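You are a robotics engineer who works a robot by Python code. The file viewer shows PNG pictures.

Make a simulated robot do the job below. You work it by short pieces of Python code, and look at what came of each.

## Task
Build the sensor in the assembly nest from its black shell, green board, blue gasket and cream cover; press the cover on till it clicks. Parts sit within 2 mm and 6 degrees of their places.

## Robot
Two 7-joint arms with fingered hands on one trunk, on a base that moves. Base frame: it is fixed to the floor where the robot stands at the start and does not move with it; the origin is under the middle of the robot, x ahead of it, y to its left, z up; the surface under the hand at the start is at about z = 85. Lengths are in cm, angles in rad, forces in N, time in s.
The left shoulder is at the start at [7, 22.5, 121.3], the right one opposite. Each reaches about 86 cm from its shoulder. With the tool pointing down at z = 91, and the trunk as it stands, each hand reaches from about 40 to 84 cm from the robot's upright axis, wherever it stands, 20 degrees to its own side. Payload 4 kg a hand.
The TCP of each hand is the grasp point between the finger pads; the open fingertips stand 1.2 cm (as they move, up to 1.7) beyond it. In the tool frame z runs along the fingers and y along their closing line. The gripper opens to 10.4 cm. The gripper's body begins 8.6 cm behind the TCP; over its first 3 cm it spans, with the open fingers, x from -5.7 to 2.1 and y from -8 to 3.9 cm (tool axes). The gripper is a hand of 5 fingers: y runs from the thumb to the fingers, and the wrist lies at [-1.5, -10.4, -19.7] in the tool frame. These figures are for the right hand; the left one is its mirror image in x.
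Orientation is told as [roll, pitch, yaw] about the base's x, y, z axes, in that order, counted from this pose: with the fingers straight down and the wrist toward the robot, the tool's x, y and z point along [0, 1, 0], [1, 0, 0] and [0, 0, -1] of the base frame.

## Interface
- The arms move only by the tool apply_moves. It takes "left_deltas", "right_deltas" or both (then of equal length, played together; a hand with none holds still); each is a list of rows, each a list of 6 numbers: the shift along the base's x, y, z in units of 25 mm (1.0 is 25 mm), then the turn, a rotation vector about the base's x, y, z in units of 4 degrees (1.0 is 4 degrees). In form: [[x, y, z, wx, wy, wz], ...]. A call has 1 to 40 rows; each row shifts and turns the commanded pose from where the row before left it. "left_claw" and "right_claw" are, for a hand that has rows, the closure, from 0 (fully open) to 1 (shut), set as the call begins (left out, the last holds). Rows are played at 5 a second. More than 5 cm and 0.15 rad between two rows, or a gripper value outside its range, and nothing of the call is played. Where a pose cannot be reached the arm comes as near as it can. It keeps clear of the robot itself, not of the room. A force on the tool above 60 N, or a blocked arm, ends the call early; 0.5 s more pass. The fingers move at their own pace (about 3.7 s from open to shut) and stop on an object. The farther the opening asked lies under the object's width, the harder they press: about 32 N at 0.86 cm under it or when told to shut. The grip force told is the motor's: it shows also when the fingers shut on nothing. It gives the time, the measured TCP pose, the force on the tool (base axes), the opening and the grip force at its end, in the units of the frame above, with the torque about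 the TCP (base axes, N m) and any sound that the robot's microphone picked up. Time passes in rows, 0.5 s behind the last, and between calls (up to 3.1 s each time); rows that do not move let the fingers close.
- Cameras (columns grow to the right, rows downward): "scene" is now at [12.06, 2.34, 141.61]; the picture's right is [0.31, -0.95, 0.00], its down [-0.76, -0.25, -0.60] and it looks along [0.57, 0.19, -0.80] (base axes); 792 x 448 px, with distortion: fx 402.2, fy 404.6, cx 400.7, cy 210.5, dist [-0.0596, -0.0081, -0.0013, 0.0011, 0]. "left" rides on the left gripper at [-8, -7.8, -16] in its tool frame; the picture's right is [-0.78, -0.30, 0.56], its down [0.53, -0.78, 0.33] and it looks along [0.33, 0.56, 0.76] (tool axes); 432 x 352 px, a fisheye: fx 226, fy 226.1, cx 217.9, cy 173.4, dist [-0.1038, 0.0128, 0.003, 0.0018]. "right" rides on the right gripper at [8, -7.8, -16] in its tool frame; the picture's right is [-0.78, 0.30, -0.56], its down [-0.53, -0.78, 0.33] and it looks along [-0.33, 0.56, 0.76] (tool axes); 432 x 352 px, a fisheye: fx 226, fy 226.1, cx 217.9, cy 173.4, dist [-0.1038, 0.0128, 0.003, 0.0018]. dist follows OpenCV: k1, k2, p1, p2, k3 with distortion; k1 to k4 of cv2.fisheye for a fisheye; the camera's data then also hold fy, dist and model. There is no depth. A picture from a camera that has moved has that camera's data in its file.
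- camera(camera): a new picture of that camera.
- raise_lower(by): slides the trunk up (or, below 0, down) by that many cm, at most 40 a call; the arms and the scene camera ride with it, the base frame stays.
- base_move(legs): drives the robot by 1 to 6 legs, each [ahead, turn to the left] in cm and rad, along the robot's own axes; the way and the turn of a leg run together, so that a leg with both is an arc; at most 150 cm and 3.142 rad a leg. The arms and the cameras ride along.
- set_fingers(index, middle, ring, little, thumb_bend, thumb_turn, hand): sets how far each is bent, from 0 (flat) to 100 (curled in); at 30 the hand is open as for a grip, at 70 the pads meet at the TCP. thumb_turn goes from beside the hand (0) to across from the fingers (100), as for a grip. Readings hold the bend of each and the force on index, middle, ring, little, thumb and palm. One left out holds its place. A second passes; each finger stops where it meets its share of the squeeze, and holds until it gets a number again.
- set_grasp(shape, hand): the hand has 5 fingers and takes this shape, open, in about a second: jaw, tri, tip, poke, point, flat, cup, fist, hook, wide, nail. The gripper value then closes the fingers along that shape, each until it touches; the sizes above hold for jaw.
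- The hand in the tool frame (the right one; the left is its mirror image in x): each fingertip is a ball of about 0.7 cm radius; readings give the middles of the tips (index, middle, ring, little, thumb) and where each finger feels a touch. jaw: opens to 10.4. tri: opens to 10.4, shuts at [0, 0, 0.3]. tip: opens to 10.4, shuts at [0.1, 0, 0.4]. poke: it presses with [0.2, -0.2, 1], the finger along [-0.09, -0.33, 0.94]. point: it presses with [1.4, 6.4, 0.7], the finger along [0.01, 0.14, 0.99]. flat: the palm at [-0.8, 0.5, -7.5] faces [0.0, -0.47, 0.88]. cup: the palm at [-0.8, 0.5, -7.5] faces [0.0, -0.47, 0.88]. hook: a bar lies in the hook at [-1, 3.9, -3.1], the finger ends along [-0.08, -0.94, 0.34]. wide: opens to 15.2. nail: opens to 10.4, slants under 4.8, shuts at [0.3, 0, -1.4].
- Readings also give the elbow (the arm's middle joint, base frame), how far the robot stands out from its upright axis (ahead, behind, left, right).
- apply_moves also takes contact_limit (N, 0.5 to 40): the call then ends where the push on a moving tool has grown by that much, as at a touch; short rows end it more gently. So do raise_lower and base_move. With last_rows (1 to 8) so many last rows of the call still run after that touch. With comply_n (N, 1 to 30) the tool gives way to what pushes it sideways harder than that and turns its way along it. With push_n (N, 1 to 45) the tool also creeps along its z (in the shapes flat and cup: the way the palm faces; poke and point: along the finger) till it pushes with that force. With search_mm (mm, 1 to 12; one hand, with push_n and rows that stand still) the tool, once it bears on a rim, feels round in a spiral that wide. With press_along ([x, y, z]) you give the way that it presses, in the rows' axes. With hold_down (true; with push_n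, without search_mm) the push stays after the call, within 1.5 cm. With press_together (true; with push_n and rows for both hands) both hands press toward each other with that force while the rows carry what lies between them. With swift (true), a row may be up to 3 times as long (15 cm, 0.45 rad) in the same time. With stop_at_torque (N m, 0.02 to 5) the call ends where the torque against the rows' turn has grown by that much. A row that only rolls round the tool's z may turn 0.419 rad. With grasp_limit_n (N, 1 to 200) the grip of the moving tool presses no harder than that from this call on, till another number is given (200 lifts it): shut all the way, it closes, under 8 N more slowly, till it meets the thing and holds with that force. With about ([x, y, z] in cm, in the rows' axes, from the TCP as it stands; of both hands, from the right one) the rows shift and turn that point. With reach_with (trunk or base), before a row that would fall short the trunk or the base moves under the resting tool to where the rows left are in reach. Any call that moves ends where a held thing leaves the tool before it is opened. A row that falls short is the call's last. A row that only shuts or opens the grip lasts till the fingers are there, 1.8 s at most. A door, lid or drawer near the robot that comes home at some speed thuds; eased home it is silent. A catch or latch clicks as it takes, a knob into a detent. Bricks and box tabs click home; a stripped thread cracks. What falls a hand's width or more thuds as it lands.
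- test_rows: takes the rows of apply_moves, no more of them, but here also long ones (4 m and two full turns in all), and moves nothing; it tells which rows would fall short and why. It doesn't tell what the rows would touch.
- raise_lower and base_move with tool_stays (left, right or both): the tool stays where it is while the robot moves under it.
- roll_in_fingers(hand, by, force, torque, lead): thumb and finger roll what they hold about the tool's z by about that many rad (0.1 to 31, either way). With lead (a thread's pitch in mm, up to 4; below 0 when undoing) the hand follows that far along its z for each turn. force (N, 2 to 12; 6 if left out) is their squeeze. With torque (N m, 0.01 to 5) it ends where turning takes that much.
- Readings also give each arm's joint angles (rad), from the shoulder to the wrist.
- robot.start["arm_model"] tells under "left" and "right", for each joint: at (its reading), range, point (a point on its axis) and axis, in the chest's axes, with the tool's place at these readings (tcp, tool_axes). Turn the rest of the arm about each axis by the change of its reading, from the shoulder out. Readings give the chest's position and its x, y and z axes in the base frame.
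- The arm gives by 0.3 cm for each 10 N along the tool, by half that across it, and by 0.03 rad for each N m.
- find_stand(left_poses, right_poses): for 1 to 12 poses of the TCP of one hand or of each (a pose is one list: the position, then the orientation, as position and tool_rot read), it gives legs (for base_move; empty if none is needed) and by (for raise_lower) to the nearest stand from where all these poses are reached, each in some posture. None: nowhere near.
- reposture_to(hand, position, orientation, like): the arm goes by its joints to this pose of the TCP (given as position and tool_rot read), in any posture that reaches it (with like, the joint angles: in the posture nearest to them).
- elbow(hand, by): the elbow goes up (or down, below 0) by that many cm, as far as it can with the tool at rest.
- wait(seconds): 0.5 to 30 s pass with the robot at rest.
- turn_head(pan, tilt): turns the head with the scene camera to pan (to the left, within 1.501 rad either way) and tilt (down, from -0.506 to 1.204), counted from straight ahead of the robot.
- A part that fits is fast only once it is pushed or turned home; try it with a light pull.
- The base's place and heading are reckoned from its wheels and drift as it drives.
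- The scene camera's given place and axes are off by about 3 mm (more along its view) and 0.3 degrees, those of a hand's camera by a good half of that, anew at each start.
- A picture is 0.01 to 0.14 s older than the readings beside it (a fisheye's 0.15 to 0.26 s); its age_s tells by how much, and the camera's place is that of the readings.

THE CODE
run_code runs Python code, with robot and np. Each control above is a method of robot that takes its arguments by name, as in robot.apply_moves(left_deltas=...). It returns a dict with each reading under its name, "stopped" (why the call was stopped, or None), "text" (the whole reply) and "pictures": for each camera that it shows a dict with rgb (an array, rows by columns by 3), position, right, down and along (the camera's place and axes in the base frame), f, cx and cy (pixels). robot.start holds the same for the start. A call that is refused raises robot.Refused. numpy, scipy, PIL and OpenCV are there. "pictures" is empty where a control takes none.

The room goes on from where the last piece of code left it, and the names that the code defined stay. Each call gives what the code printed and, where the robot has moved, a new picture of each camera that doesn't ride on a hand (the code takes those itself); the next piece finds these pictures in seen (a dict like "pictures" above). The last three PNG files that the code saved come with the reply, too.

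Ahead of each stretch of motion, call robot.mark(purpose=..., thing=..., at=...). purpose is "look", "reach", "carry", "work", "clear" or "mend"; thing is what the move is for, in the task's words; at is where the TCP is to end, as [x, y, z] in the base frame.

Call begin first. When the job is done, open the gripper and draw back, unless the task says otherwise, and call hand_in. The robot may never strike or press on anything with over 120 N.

Request:
begin()

```text
The code runs in /workdir/runs/start0.
time: 0.0
left_position: [48.3, 33.95, 115.46]
left_tool_rot: [0.0, 0.001, -0.001]
left_ft_force: [-0.4, 1.1, -0.7]
left_torque: [0.0, 0.0, -0.02]
left_gripper_width: 10.35
left_gripper_force: 0.0
left_shape: jaw
left_bend: [30.0, 30.0, 30.0, 30.0, 30.0, 97.0]
left_finger forces: [0.0, 0.0, 0.1, 0.0, 0.0, 0.1]
left_fingertips: [[-0.56, 5.74, 0.34], [1.08, 5.88, 0.46], [2.78, 6.0, -0.05], [4.36, 5.7, -1.92], [-0.01, -5.98, 0.23]]
left_joint angles: [0.935, 0.981, -0.222, 2.066, 1.108, -1.923, 0.565]
left_elbow: [23.06, 49.88, 111.76]
right_position: [43.29, -8.43, 109.12]
right_tool_rot: [0.001, -0.002, 0.0]
right_ft_force: [-0.1, -0.6, -0.7]
right_torque: [-0.01, 0.01, 0.01]
right_gripper_width: 10.37
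right_gripper_force: 0.2
right_shape: jaw
right_bend: [30.0, 30.0, 30.0, 30.0, 30.0, 97.0]
right_finger forces: [0.1, 0.1, 0.0, 0.1, 0.1, 0.0]
right_fingertips: [[0.58, 5.75, 0.31], [-1.1, 5.9, 0.34], [-2.78, 5.88, -0.02], [-4.26, 5.62, -1.9], [-0.04, -5.88, 0.22]]
right_joint angles: [1.344, 0.538, -1.051, 2.304, 0.983, -2.011, 1.433]
right_elbow: [35.57, -38.09, 115.45]
trunk travel left (down, up): [-70.8, 23.2]
robot x, y, heading: [0.05, 0.06, -0.001]
stands out: [56.0, 27.0, 57.8, 45.4]
chest position: [0.01, 0.1, 121.31]
chest axes: [[1.0, 0.0, -0.0002], [0.0, 1.0, -0.0001], [0.0002, 0.0001, 1.0]]
head pan, tilt: [0.319, 0.925]
at 0 s; pictures: scene
```

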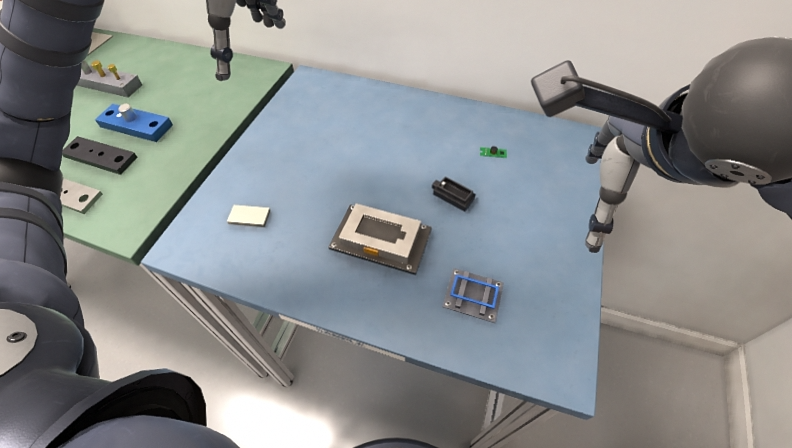

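```python
import numpy as np, cv2
from PIL import Image
print(robot.start.keys())
print(robot.start['arm_model'])
P={}
for c in ['scene','left','right']:
    r=robot.camera(camera=c)
    p=r['pictures'][c]; P[c]=p
    print({k:v for k,v in p.items() if k!='rgb'})
    Image.fromarray(p['rgb']).save(f'{c}0.png')
im=Image.fromarray(P['scene']['rgb']).crop((210,120,540,340)).resize((1650,1100),Image.LANCZOS); im.save('z.png')
for c in ['left','right']:
    Image.fromarray(P[c]['rgb']).resize((1296,1056),Image.LANCZOS).save(f'{c}0.png')
```

```text
dict_keys(['stopped', 'text', 'time', 'left_position', 'left_tool_rot', 'left_ft_force', 'left_torque', 'left_gripper_width', 'left_gripper_force', 'left_shape', 'left_bend', 'left_finger forces', 'left_fingertips', 'left_joint angles', 'left_elbow', 'right_position', 'right_tool_rot', 'right_ft_force', 'right_torque', 'right_gripper_width', 'right_gripper_force', 'right_shape', 'right_bend', 'right_finger forces', 'right_fingertips', 'right_joint angles', 'right_elbow', 'trunk travel left (down, up)', 'robot x, y, heading', 'stands out', 'chest position', 'chest axes', 'head pan, tilt', 'pictures', 'arm_model'])
{'left': {'at': [0.93532, 0.9814, -0.22183, 2.06699, 1.10776, -1.92265, 0.56618], 'range': [[-1.15192, 2.96706], [-0.40143, 2.56563], [-2.56563, 2.56563], [0.03491, 2.51327], [-2.86234, 2.86234], [-2.00713, 2.00713], [-3.00197, 3.00197]], 'point': [[6.98, 15.49, 0.01], [6.98, 22.49, 0.01], [11.41, 30.72, -3.26], [23.2, 49.67, -9.52], [28.9, 46.03, -2.0], [37.87, 35.41, 13.85], [41.18, 35.42, 9.46]], 'axis': [[0.0, -1.0, -0.0001], [0.5935, -0.0001, 0.8049], [-0.4474, -0.8313, 0.3298], [0.522, -0.5422, -0.6584], [-0.4256, 0.5034, -0.752], [-0.4282, -0.8441, -0.3227], [-0.6017, -0.0001, 0.7987]], 'slides': [False, False, False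, False, False, False, False], 'tcp': [48.31, 33.92, -5.87], 'tool_axes': [[-0.0003, 1.0, -0.0001], [1.0, 0.0003, -0.0001], [-0.0001, -0.0001, -1.0]]}, 'right': {'at': [1.34425, 0.53774, -1.05034, 2.30453, 0.98245, -2.0101, 1.43204], 'range': [[-1.15192, 2.96706], [-0.40143, 2.56563], [-2.56563, 2.56563], [0.03491, 2.51327], [-2.86234, 2.86234], [-2.00713, 2.00713], [-3.00197, 3.00197]], 'point': [[6.98, -15.51, 0.01], [6.98, -22.51, 0.01], [15.27, -27.58, -1.9], [35.69, -37.92, -5.59], [36.11, -28.79, -1.24], [32.83, -9.9, 7.51], [36.14, -9.9, 3.11]], 'axis': [[0.0, -1.0, -0.0001], [-0.2244, 0.0001, -0.9745], [0.837, -0.5121, -0.1928], [-0.0535, -0.4272, 0.9026], [-0.1559, 0.8964, 0.415], [0.7909, -0.1384, 0.5961], [0.6019, 0.0, -0.7985]], 'slides': [False, False, False, False, False, False, False], 'tcp': [43.27, -8.4, -12.22], 'tool_axes': [[0.0001, 1.0, 0.0001], [1.0, -0.0001, 0.0002], [0.0002, 0.0001, -1.0]]}}
{'position': array([ 12.06,   2.34, 141.61]), 'right': array([ 0.3143, -0.9493,  0.    ]), 'down': array([-0.7588, -0.2512, -0.601 ]), 'along': array([ 0.5705,  0.1888, -0.7993]), 'f': 402.2, 'cx': 400.7, 'cy': 210.5, 'fy': 404.6, 'dist': array([-0.0596, -0.0081, -0.0013,  0.0011,  0.    ]), 'model': 'radial', 'age_s': 0.08}
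{'position': array([ 40.71,  26.12, 131.49]), 'right': array([-0.2964, -0.7765, -0.5561]), 'down': array([-0.7769,  0.5347, -0.3324]), 'along': array([ 0.5555,  0.3336, -0.7617]), 'f': 226.0, 'cx': 217.9, 'cy': 173.4, 'fy': 226.1, 'dist': array([-0.1038,  0.0128,  0.003 ,  0.0018]), 'model': 'fisheye', 'age_s': 0.233}
{'position': array([ 35.51,  -0.33, 125.06]), 'right': array([ 0.2974, -0.7768,  0.5551]), 'down': array([-0.7763, -0.5352, -0.3329]), 'along': array([ 0.5557, -0.332 , -0.7622]), 'f': 226.0, 'cx': 217.9, 'cy': 173.4, 'fy': 226.1, 'dist': array([-0.1038,  0.0128,  0.003 ,  0.0018]), 'model': 'fisheye', 'age_s': 0.216}
at 0 s; pictures: z.png, left0.png, right0.png
```

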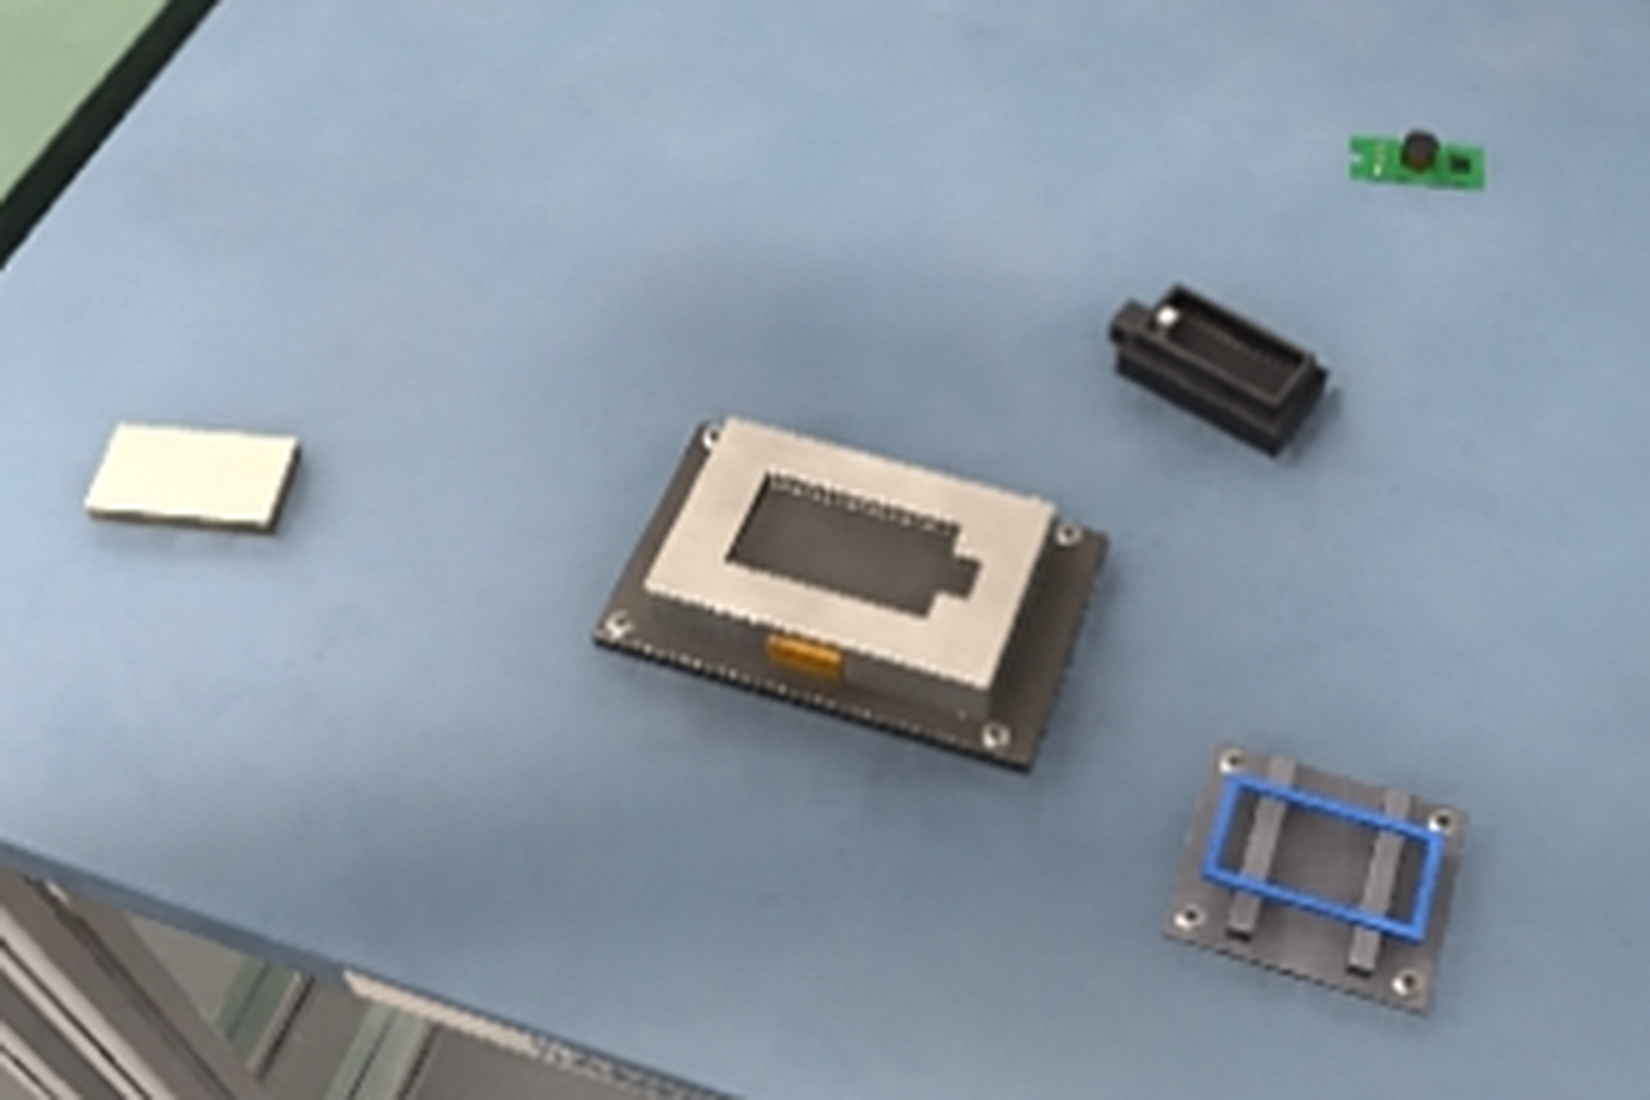

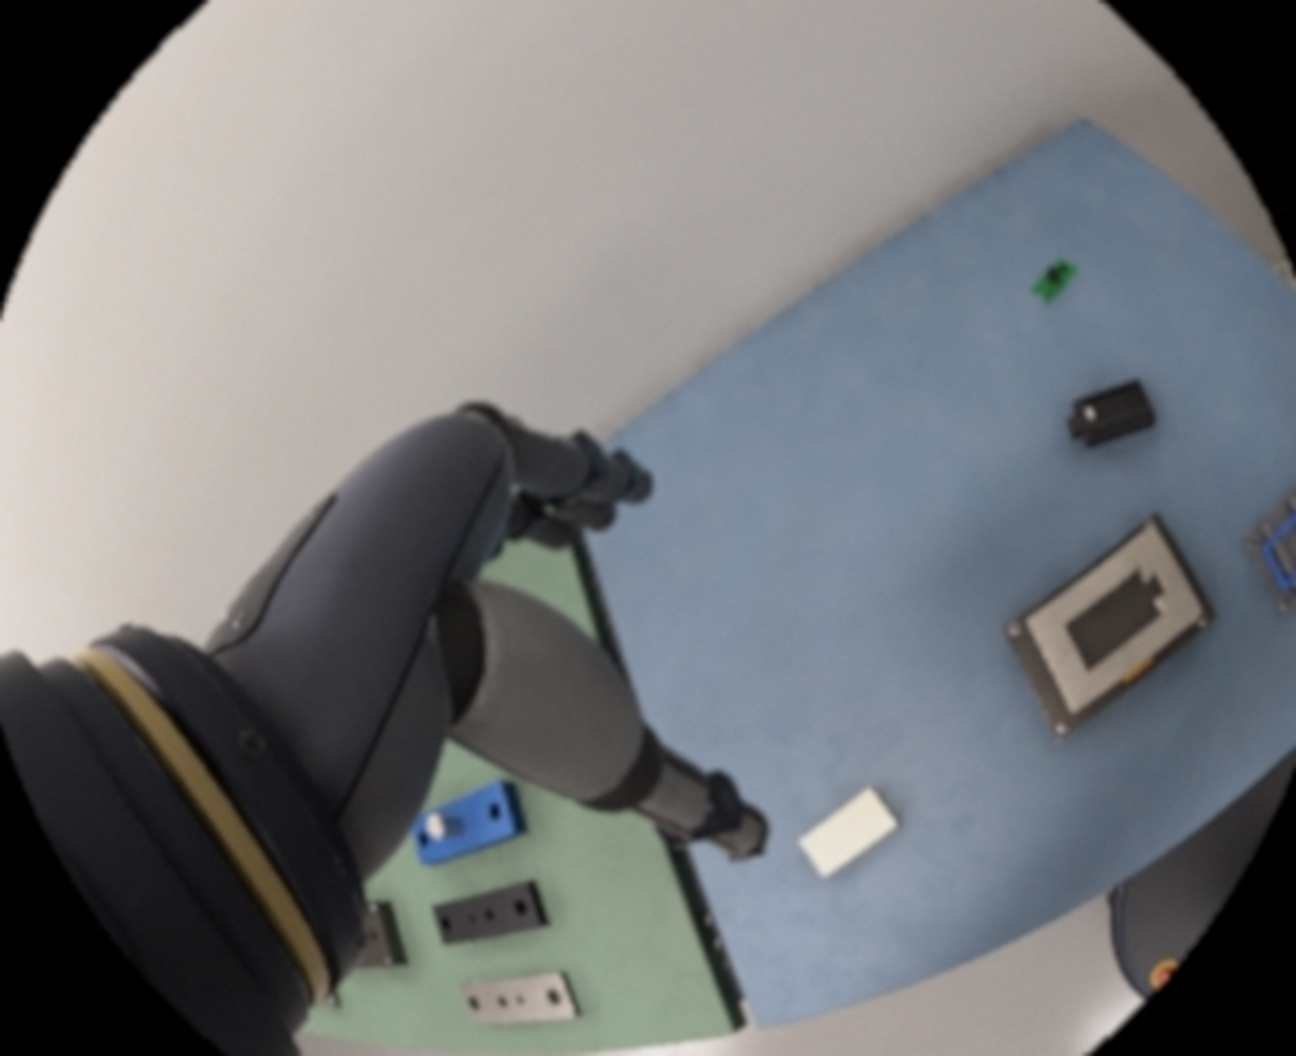

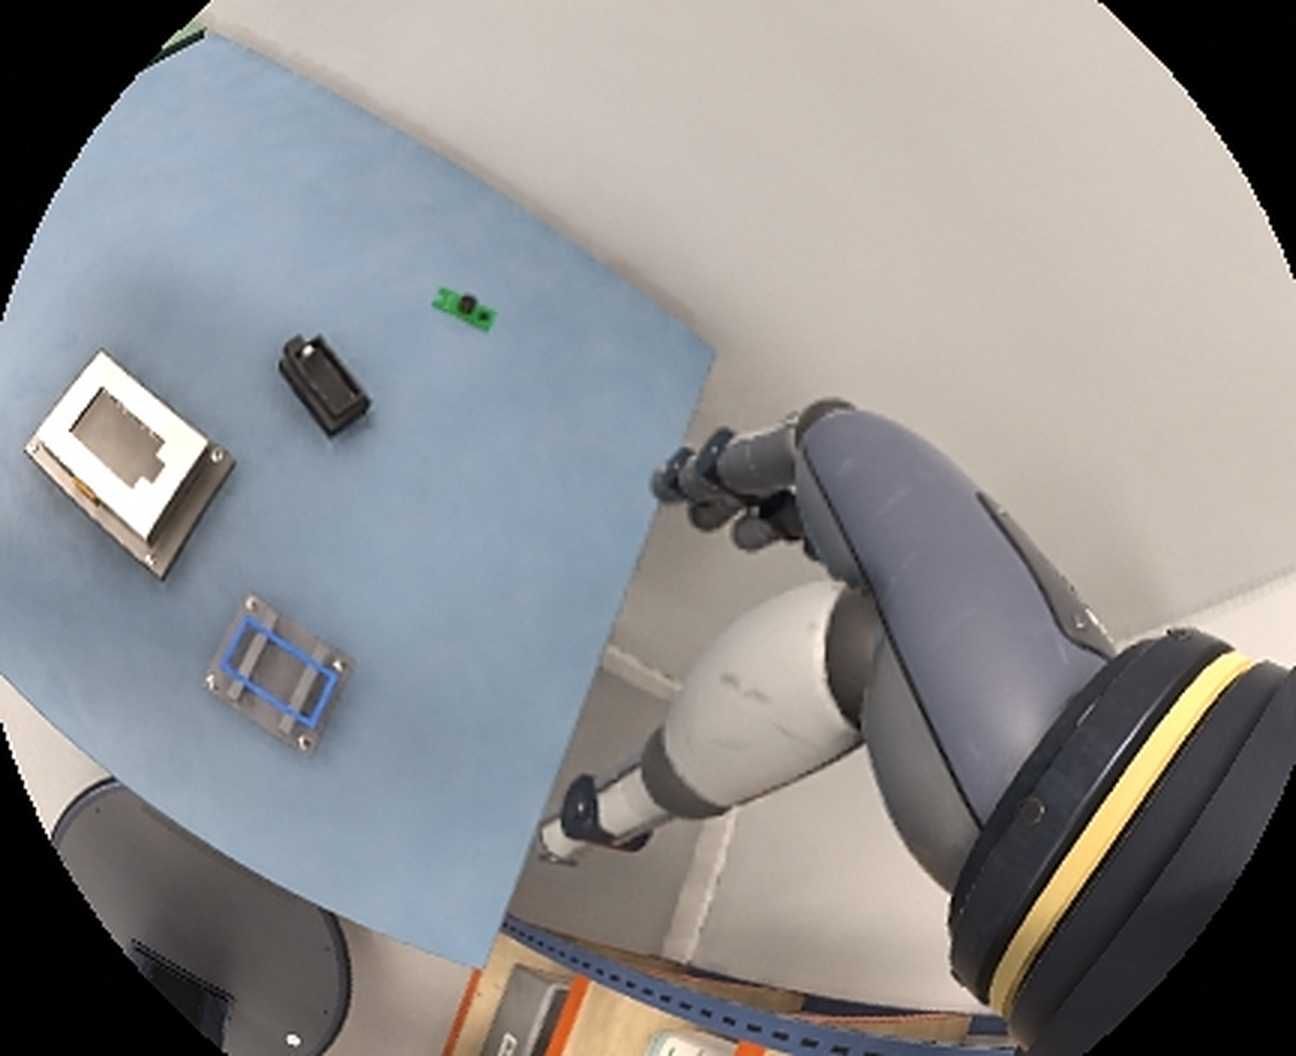

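```python
from scipy.spatial.transform import Rotation as Rot
from scipy.optimize import least_squares
def K(p): return np.array([[p['f'],0,p['cx']],[0,p['fy'],p['cy']],[0,0,1.]])
def Rc(p):
    M=np.array([p['right'],p['down'],p['along']],float).T
    u,s,vt=np.linalg.svd(M); return u@vt
def ray(p,uv):
    uv=np.array(uv,float).reshape(-1,1,2)
    if p['model']=='fisheye': n=cv2.fisheye.undistortPoints(uv,K(p),np.array(p['dist'],float))
    else: n=cv2.undistortPoints(uv,K(p),np.array(p['dist'],float))
    n=n.reshape(-1,2); d=np.c_[n,np.ones(len(n))]@Rc(p).T
    return d/np.linalg.norm(d,axis=1)[:,None]
def onz(p,uv,z):
    d=ray(p,uv); o=np.array(p['position']); t=(z-o[2])/d[:,2]; return o+d*t[:,None]
def proj(p,X):
    X=np.array(X,float).reshape(-1,3); c=(X-p['position'])@Rc(p)
    if p['model']=='fisheye':
        r=np.hypot(c[:,0],c[:,1]); th=np.arctan2(r,c[:,2]); k=p['dist']
        td=th*(1+k[0]*th**2+k[1]*th**4+k[2]*th**6+k[3]*th**8)
        return np.c_[p['f']*td*c[:,0]/r+p['cx'],p['fy']*td*c[:,1]/r+p['cy']]
    u,_=cv2.projectPoints(c.reshape(-1,1,3),np.zeros(3),np.zeros(3),K(p),np.array(p['dist'],float)); return u.reshape(-1,2)
def tri(obs):
    A=np.zeros((3,3));b=np.zeros(3)
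    for p,uv in obs:
        d=ray(p,uv)[0]; M=np.eye(3)-np.outer(d,d); A+=M; b+=M@p['position']
    X=np.linalg.solve(A,b)
    return X,[np.round(proj(p,X)[0]-uv,2) for p,uv in obs]
def snap(c,n=6):
    ps=[robot.camera(camera=c)['pictures'][c] for i in range(n)]
    p=dict(ps[-1]); p['rgb']=np.mean([q['rgb'].astype(float) for q in ps],0); return p
def crop(p,box,s=12,gamma=1.0,lines=None,grid=True,pts=None):
    x0,y0,x1,y1=box
    a=np.clip(p['rgb'][y0:y1,x0:x1].astype(np.float32),0,255)
    a=255*(a/255)**gamma
    a=np.clip(cv2.resize(a,None,fx=s,fy=s,interpolation=cv2.INTER_CUBIC),0,255).astype(np.uint8).copy()
    f=lambda uv:(np.array(uv)-[x0,y0]+.5)*s-.5
    if grid:
        for x in range((x0//10+1)*10,x1,10):
            X=int(f([x,0])[0]); cv2.line(a,(X,0),(X,8),(255,255,0),1); cv2.putText(a,str(x),(X-12,20),0,.4,(255,255,0),1)
        for y in range((y0//10+1)*10,y1,10):
            Y=int(f([0,y])[1]); cv2.line(a,(0,Y),(8,Y),(255,255,0),1); cv2.putText(a,str(y),(10,Y+4),0,.4,(255,255,0),1)
    for L,col in (lines or []):
        q=f(proj(p,L)); cv2.polylines(a,[np.round(q*16).astype(np.int32)],False,col,1,cv2.LINE_AA,4)
    for X in (pts if pts is not None else []):
        q=f(proj(p,X))[0]; cv2.circle(a,(int(q[0]),int(q[1])),3,(255,0,0),-1)
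    return a
def save(a,n): Image.fromarray(a).save(n)
S0=snap('scene',12); R0=snap('right',12); L0=snap('left',12)
print(np.std(S0['rgb']-P['scene']['rgb']))
save(np.hstack([crop(S0,(425,165,485,220),14,.5),crop(R0,(80,100,140,155),14,.5)]),'a.png')
save(np.hstack([crop(S0,(470,135,520,170),16,.8),crop(R0,(130,85,180,120),16,.8)]),'b.png')
save(np.hstack([crop(S0,(435,255,515,330),11,.8),crop(R0,(55,185,135,260),11,.8)]),'c.png')
```

```text
0.8174442143293683
at 0 s; pictures: a.png, b.png, c.png
```

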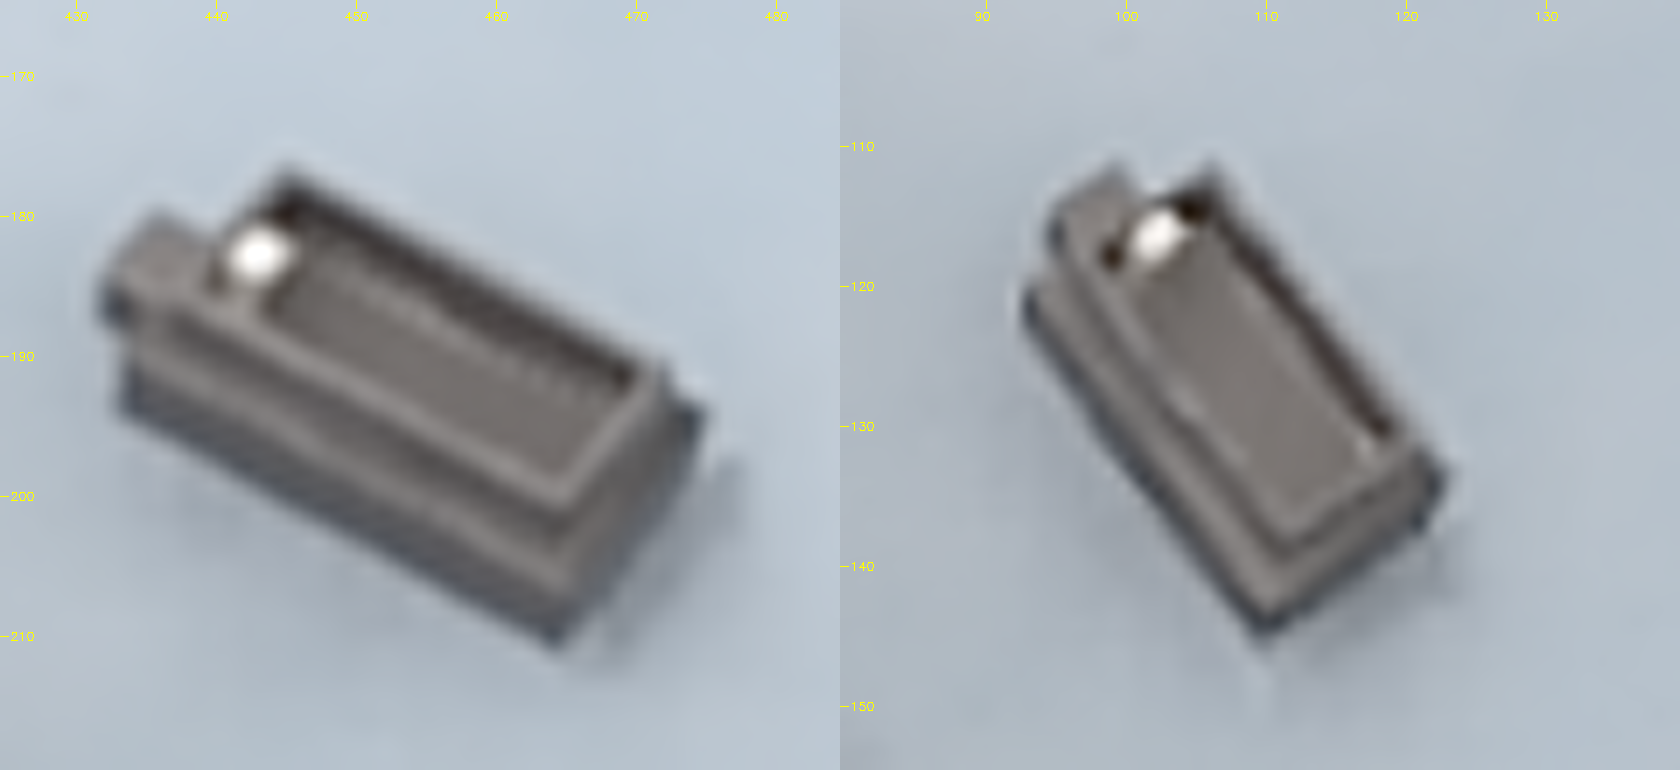

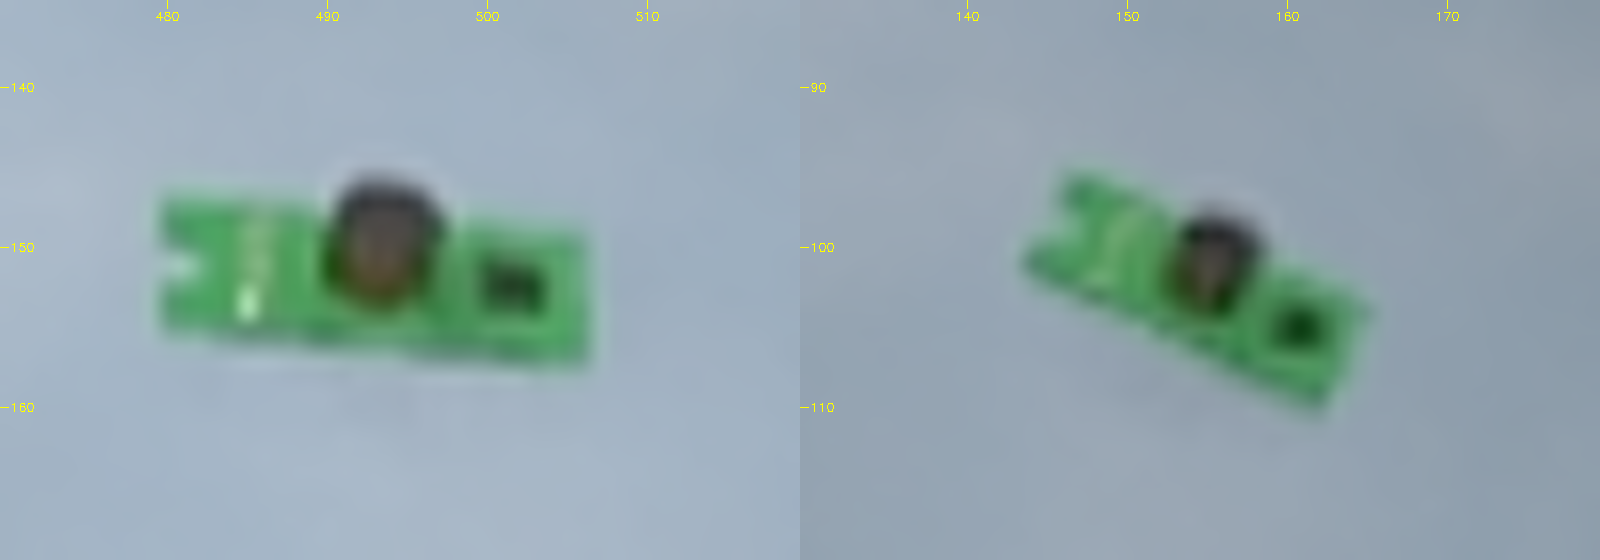

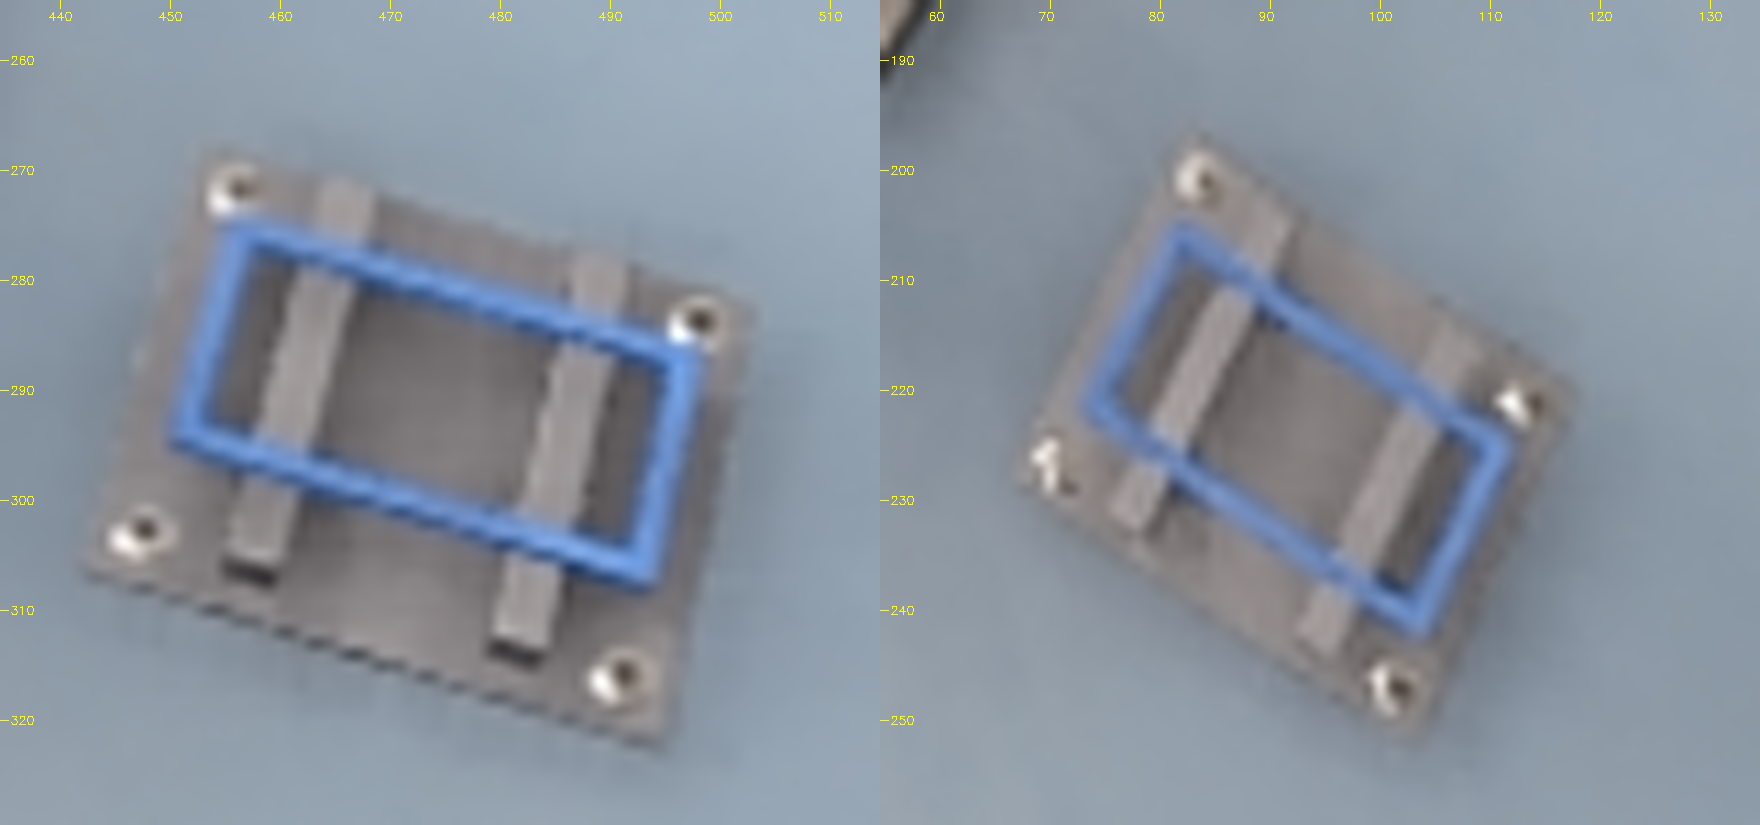

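```python
save(crop(S0,(320,195,440,285),13,.8),'a.png')
save(np.hstack([crop(R0,(0,110,85,200),11,1),crop(L0,(330,165,410,255),11,.8)]),'b.png')
save(np.hstack([crop(S0,(220,195,280,240),14,1),crop(L0,(255,255,315,300),14,1)]),'c.png')
```

```text
at 0 s; pictures: a.png, b.png, c.png
```

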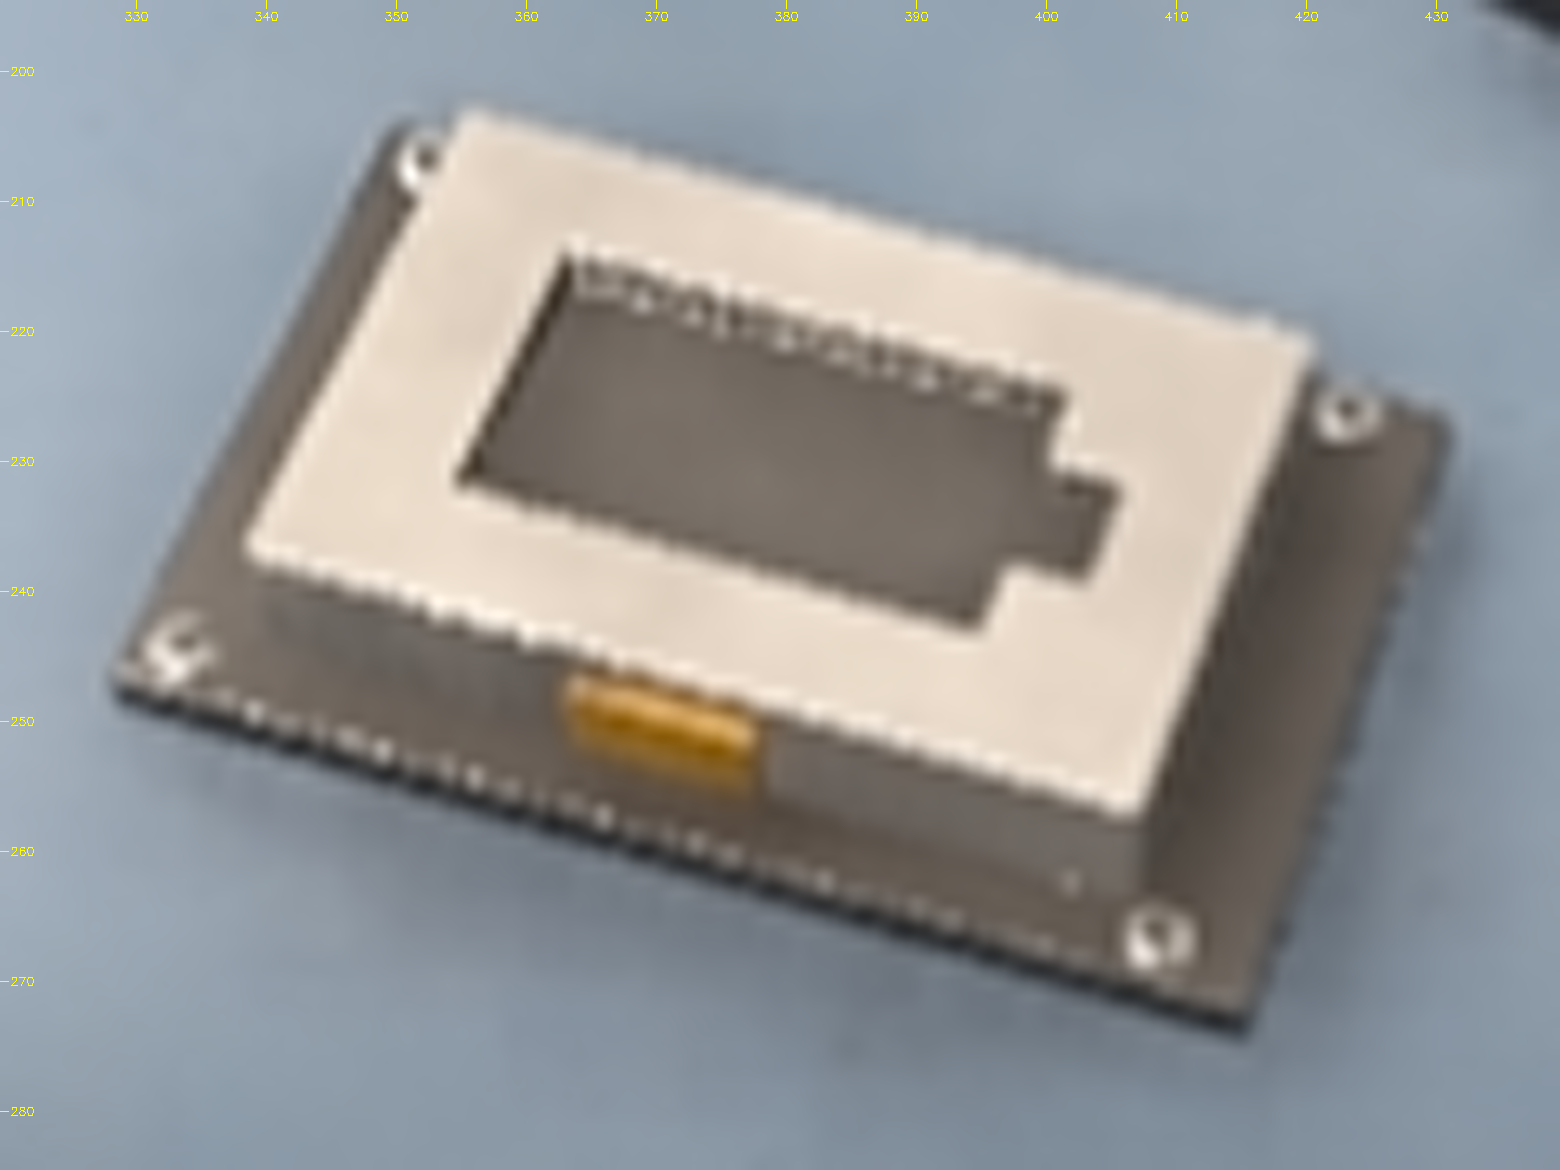

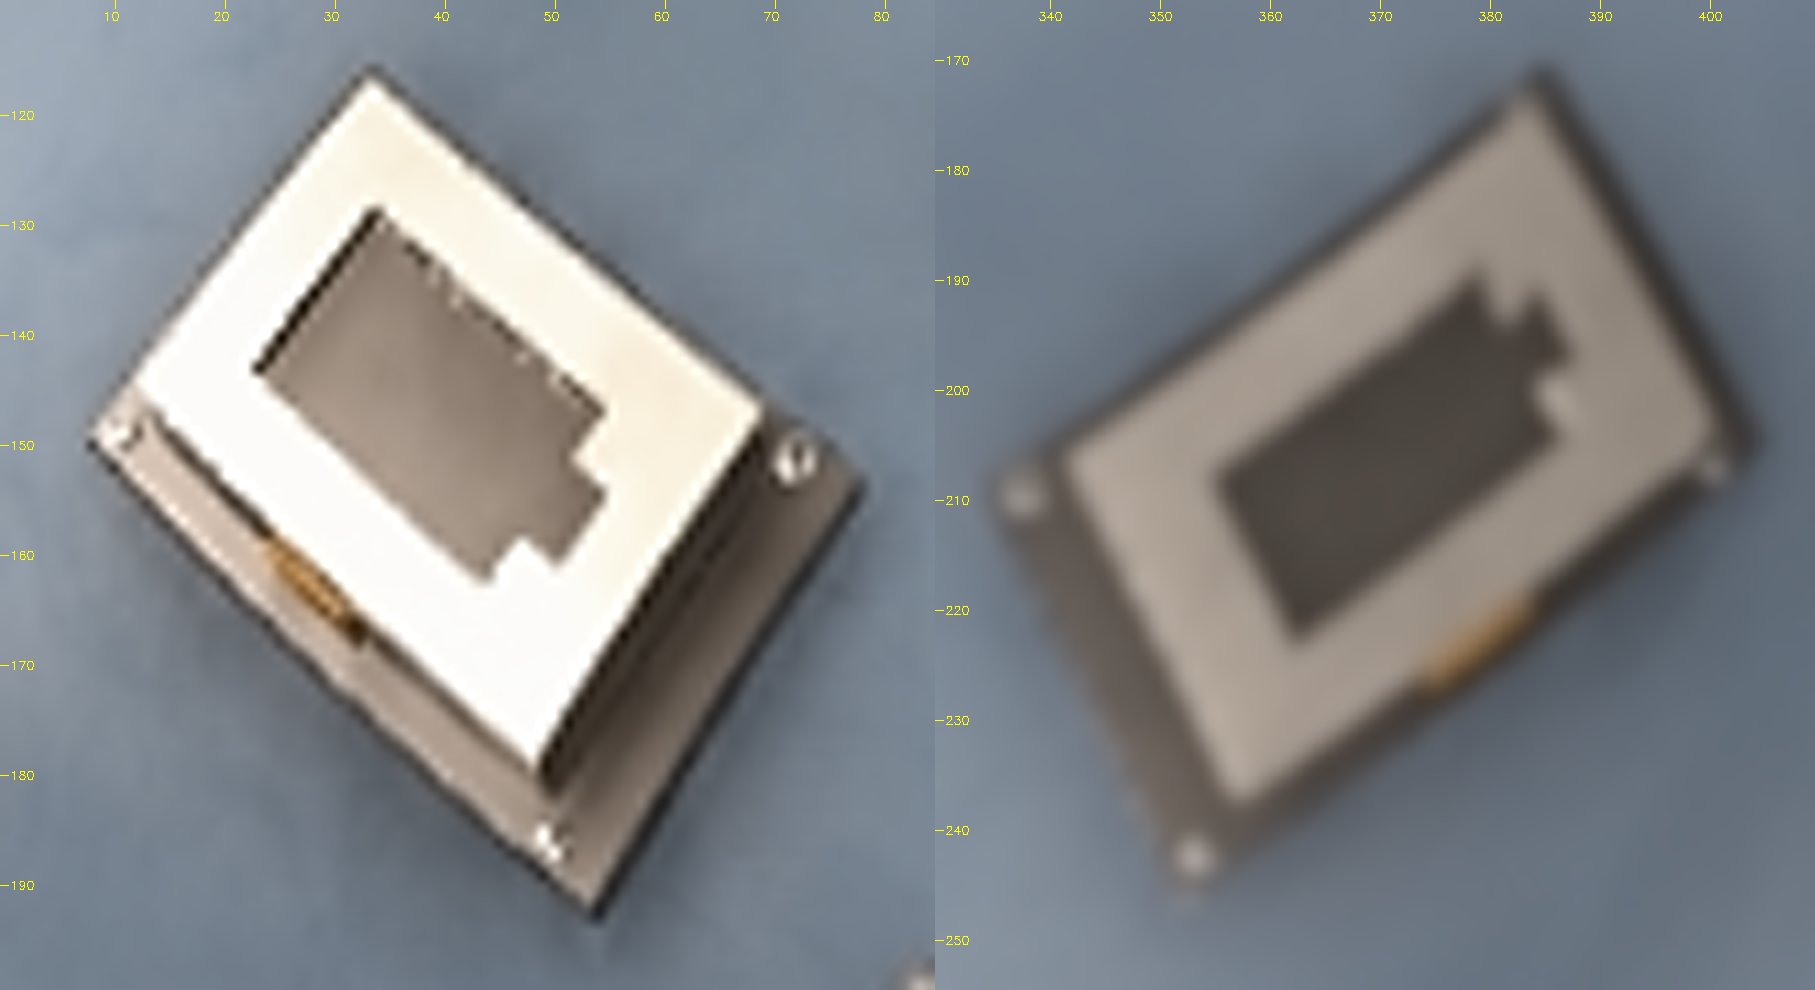

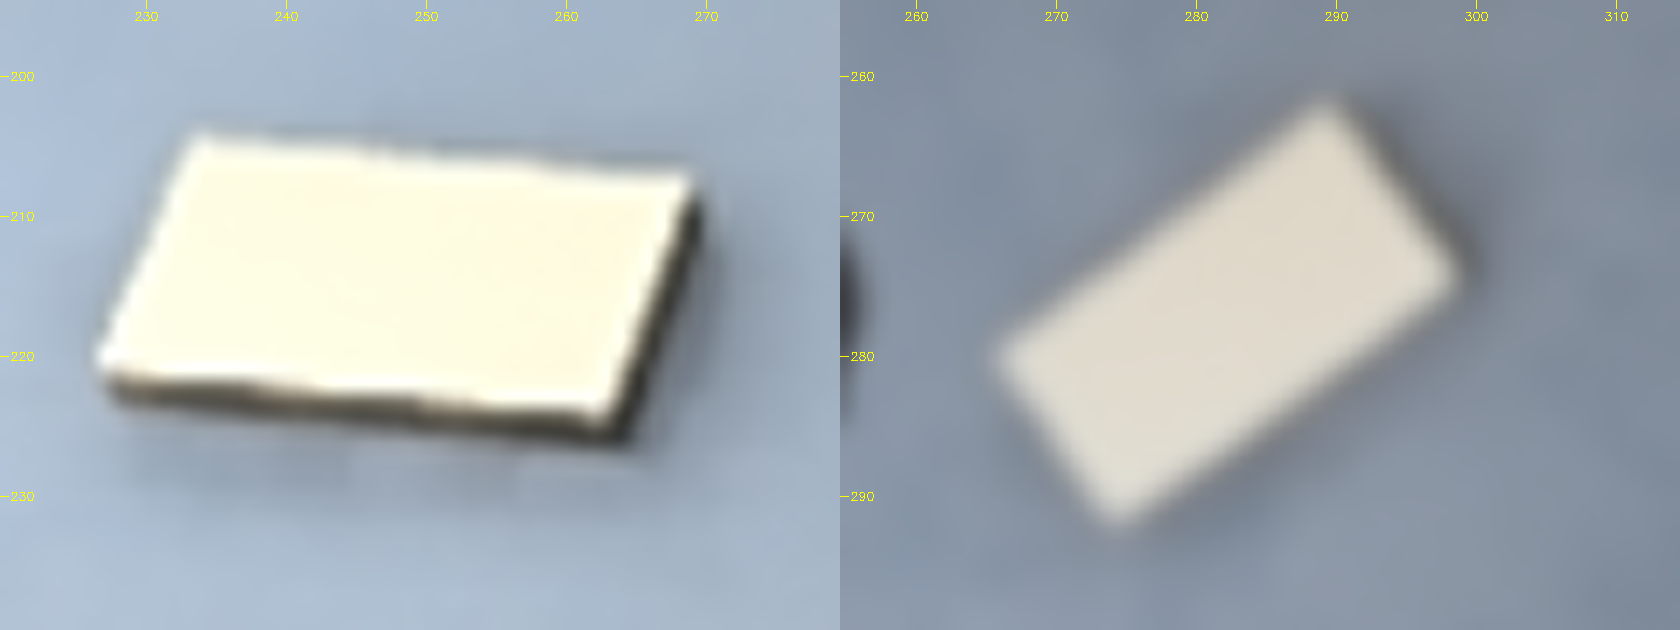

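```python
np.set_printoptions(precision=2,suppress=True,linewidth=160)
def U(x0,y0,s,off=0): return lambda X,Y:np.array([(X-off+.5)/s-.5+x0,(Y+.5)/s-.5+y0])
s=U(320,195,13); r=U(0,110,11); l=U(330,165,11,935)
pts={
'nFL':[(S0,s(465,103)),(R0,r(372,75)),(L0,l(1063,460))],
'nFR':[(S0,s(1317,335)),(R0,r(764,408)),(L0,l(1530,92))],
'nNR':[(S0,s(1140,818)),(R0,r(535,768)),(L0,l(1718,435))],
'nNL':[(S0,s(243,550)),(R0,r(132,388)),(L0,l(1238,808))],
'pFL':[(S0,s(565,250)),(R0,r(375,203)),(L0,l(1212,478))],
'pFR':[(S0,s(1072,388)),(R0,r(608,411)),(L0,l(1480,268))],
'pNR':[(S0,s(982,634)),(R0,r(487,586)),(L0,l(1563,435))],
'pNL':[(S0,s(452,485)),(R0,r(249,372)),(L0,l(1294,650))],
'kF':[(S0,s(1124,484)),(R0,r(609,491)),(L0,l(1538,287))],
'kN':[(S0,s(1088,585)),(R0,r(558,568)),(L0,l(1577,358))],
'bNR':[(S0,s(1248,1040)),(R0,r(598,922))],
'scrNR':[(S0,s(1158,935)),(R0,r(551,840)),(L0,l(1713,468))],
'scrNL':[(S0,s(180,642)),(R0,r(122,432)),(L0,l(1193,858))],
}
s=U(220,195,14); l=U(255,255,14,840)
pts.update({'cFL':[(S0,s(193,131)),(L0,l(990,355))],'cFR':[(S0,s(697,175)),(L0,l(1332,93))],'cNR':[(S0,s(610,418)),(L0,l(1465,280))],'cNL':[(S0,s(93,370)),(L0,l(1115,535))]})
s=U(425,165,14); r=U(80,100,14,840)
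pts.update({'sFL':[(S0,s(288,165)),(R0,r(1213,165))],'sFR':[(S0,s(668,368)),(R0,r(1420,440))],'sNR':[(S0,s(562,508)),(R0,r(1290,545))],'sNL':[(S0,s(180,300)),(R0,r(1080,262))],
'sbNR':[(S0,s(558,652)),(R0,r(1266,640))],'slNR':[(S0,s(565,590)),(R0,r(1272,605))],'slFR':[(S0,s(708,408)),(R0,r(1452,475))],'post':[(S0,s(258,255)),(R0,r(1158,235))]})
s=U(470,135,16); r=U(130,85,16,800)
pts.update({'bFL':[(S0,s(160,198)),(R0,r(1072,168))],'bFR':[(S0,s(588,230)),(R0,r(1375,308))],'bNR_':[(S0,s(590,365)),(R0,r(1322,412))],'bNL':[(S0,s(160,332)),(R0,r(1020,268))],'cap':[(S0,s(388,215)),(R0,r(1220,240))]})
s=U(435,255,11); r=U(55,185,11,880)
pts.update({'gFL':[(S0,s(228,218)),(R0,r(1180,222))],'gFR':[(S0,s(703,348)),(R0,r(1513,443))],'gNR':[(S0,s(652,592)),(R0,r(1425,638))],'gNL':[(S0,s(168,445)),(R0,r(1083,412))]})
T={}
for k,v in pts.items():
    X,e=tri(v); T[k]=X; print(k,X,e)
def rect(a,b,c,d):
    A=np.array([a,b,c,d]); ax=(a-b+d-c)/2; sh=(a-d+b-c)/2
    print('centre',A.mean(0),'L',np.linalg.norm(ax).round(2),'W',np.linalg.norm(sh).round(2),'yaw',np.degrees(np.arctan2(-ax[0],ax[1])).round(1),np.degrees(np.arctan2(sh[1],sh[0])).round(1))
for n in 'npcsg': print(n,end=' '); rect(*[T[n+k] for k in ['FL','FR','NR','NL']])
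rect(*[T[k] for k in ['bFL','bFR','bNR_','bNL']])
```

```text
nFL [49.17 23.24 88.22] [array([-3.11,  0.14]), array([ 1.72, -0.7 ]), array([ 1.33, -0.07])]
nFR [49.2  11.7  88.23] [array([-3.1 , -0.28]), array([ 2.63, -0.59]), array([1.07, 0.88])]
nNR [41.87 11.67 88.13] [array([-3.22,  0.19]), array([ 1.79, -0.34]), array([ 0.93, -0.27])]
nNL [41.87 23.17 88.31] [array([-3.25,  0.21]), array([ 1.57, -0.82]), array([ 1.41, -0.24])]
pFL [47.27 21.01 88.46] [array([-2.81,  0.  ]), array([ 1.49, -0.39]), array([ 1.08, -0.16])]
pFR [47.4  14.35 88.09] [array([-3.15,  0.53]), array([ 1.82, -0.71]), array([ 1.04, -0.28])]
pNR [43.84 14.41 87.8 ] [array([-3.68,  0.3 ]), array([ 2.12, -0.71]), array([ 1.24, -0.15])]
pNL [43.63 21.09 88.27] [array([-2.88, -0.01]), array([ 1.82, -0.86]), array([1.26, 0.35])]
kF [46.41 13.42 87.86] [array([-3.61,  0.3 ]), array([ 2.08, -0.51]), array([ 1.11, -0.26])]
kN [44.85 13.4  87.86] [array([-3.8,  0.4]), array([ 2.13, -0.64]), array([ 1.2 , -0.32])]
bNR [40.34  9.57 87.09] [array([-1.5 , -1.32]), array([0.88, 1.49])]
scrNR [41.48 11.38 86.08] [array([-3.64,  0.43]), array([ 1.89, -0.56]), array([ 1.07, -0.41])]
scrNL [41.57 24.19 86.1 ] [array([-3.11,  0.39]), array([ 1.58, -1.13]), array([ 1.44, -0.06])]
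cFL [43.74 44.39 85.93] [array([-1.39,  0.04]), array([ 0.66, -0.84])]
cFR [45.31 37.95 85.69] [array([-1.05,  0.16]), array([ 0.45, -0.74])]
cNR [41.62 37.1  85.76] [array([-1.3 ,  0.18]), array([ 0.57, -0.88])]
cNL [40.1  43.51 85.99] [array([-1.51,  0.03]), array([ 0.72, -0.87])]
sFL [57.32  9.58 91.19] [array([-0.6 , -0.94]), array([0.18, 0.97])]
sFR [55.73  4.69 91.15] [array([-1.28, -1.29]), array([0.64, 1.5 ])]
sNR [53.92  5.41 90.36] [array([-1.1 , -1.07]), array([0.58, 1.25])]
sNL [55.4  10.34 90.53] [array([-0.56, -0.81]), array([0.19, 0.85])]
sbNR [53.83  5.21 87.9 ] [array([-1.57, -1.44]), array([0.84, 1.67])]
slNR [53.55  5.22 89.42] [array([-1.41, -1.32]), array([0.75, 1.54])]
slFR [56.22  4.18 90.07] [array([-1.41, -1.35]), array([0.72, 1.57])]
post [56.31  9.65 90.65] [array([-0.67, -0.99]), array([0.22, 1.03])]
bFL [65.62  5.44 91.6 ] [array([-0.49, -0.91]), array([0.08, 0.87])]
bFR [65.43  0.97 92.76] [array([-1.05, -1.27]), array([0.4 , 1.34])]
bNR_ [64.11  0.66 92.12] [array([-1.38, -1.44]), array([0.61, 1.59])]
bNL [64.31  5.12 90.94] [array([-0.74, -1.18]), array([0.19, 1.17])]
cap [64.4   3.03 93.3 ] [array([-0.84, -1.29]), array([0.23, 1.3 ])]
gFL [41.71  3.81 88.01] [array([-1.65, -1.06]), array([1.1 , 1.33])]
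gFR [41.8  -2.56 87.91] [array([-2.74, -1.08]), array([1.96, 1.58])]
gNR [38.4  -2.62 87.41] [array([-2.7 , -1.06]), array([1.92, 1.48])]
gNL [38.3   3.8  87.84] [array([-1.87, -1.16]), array([1.25, 1.42])]
n centre [45.53 17.45 88.22] L 11.52 W 7.32 yaw 0.1 0.4
p centre [45.53 17.71 88.16] L 6.68 W 3.61 yaw 1.5 -1.0
c centre [42.69 40.74 85.84] L 6.61 W 3.77 yaw 13.5 13.2
s centre [55.6   7.5  90.81] L 5.14 W 2.13 yaw -17.4 -21.7
g centre [40.05  0.61 87.79] L 6.4 W 3.42 yaw 0.8 0.7
centre [64.87  3.05 91.86] L 4.62 W 1.5 yaw -2.5 13.6
at 0 s; pictures: none, as the robot has not moved
```

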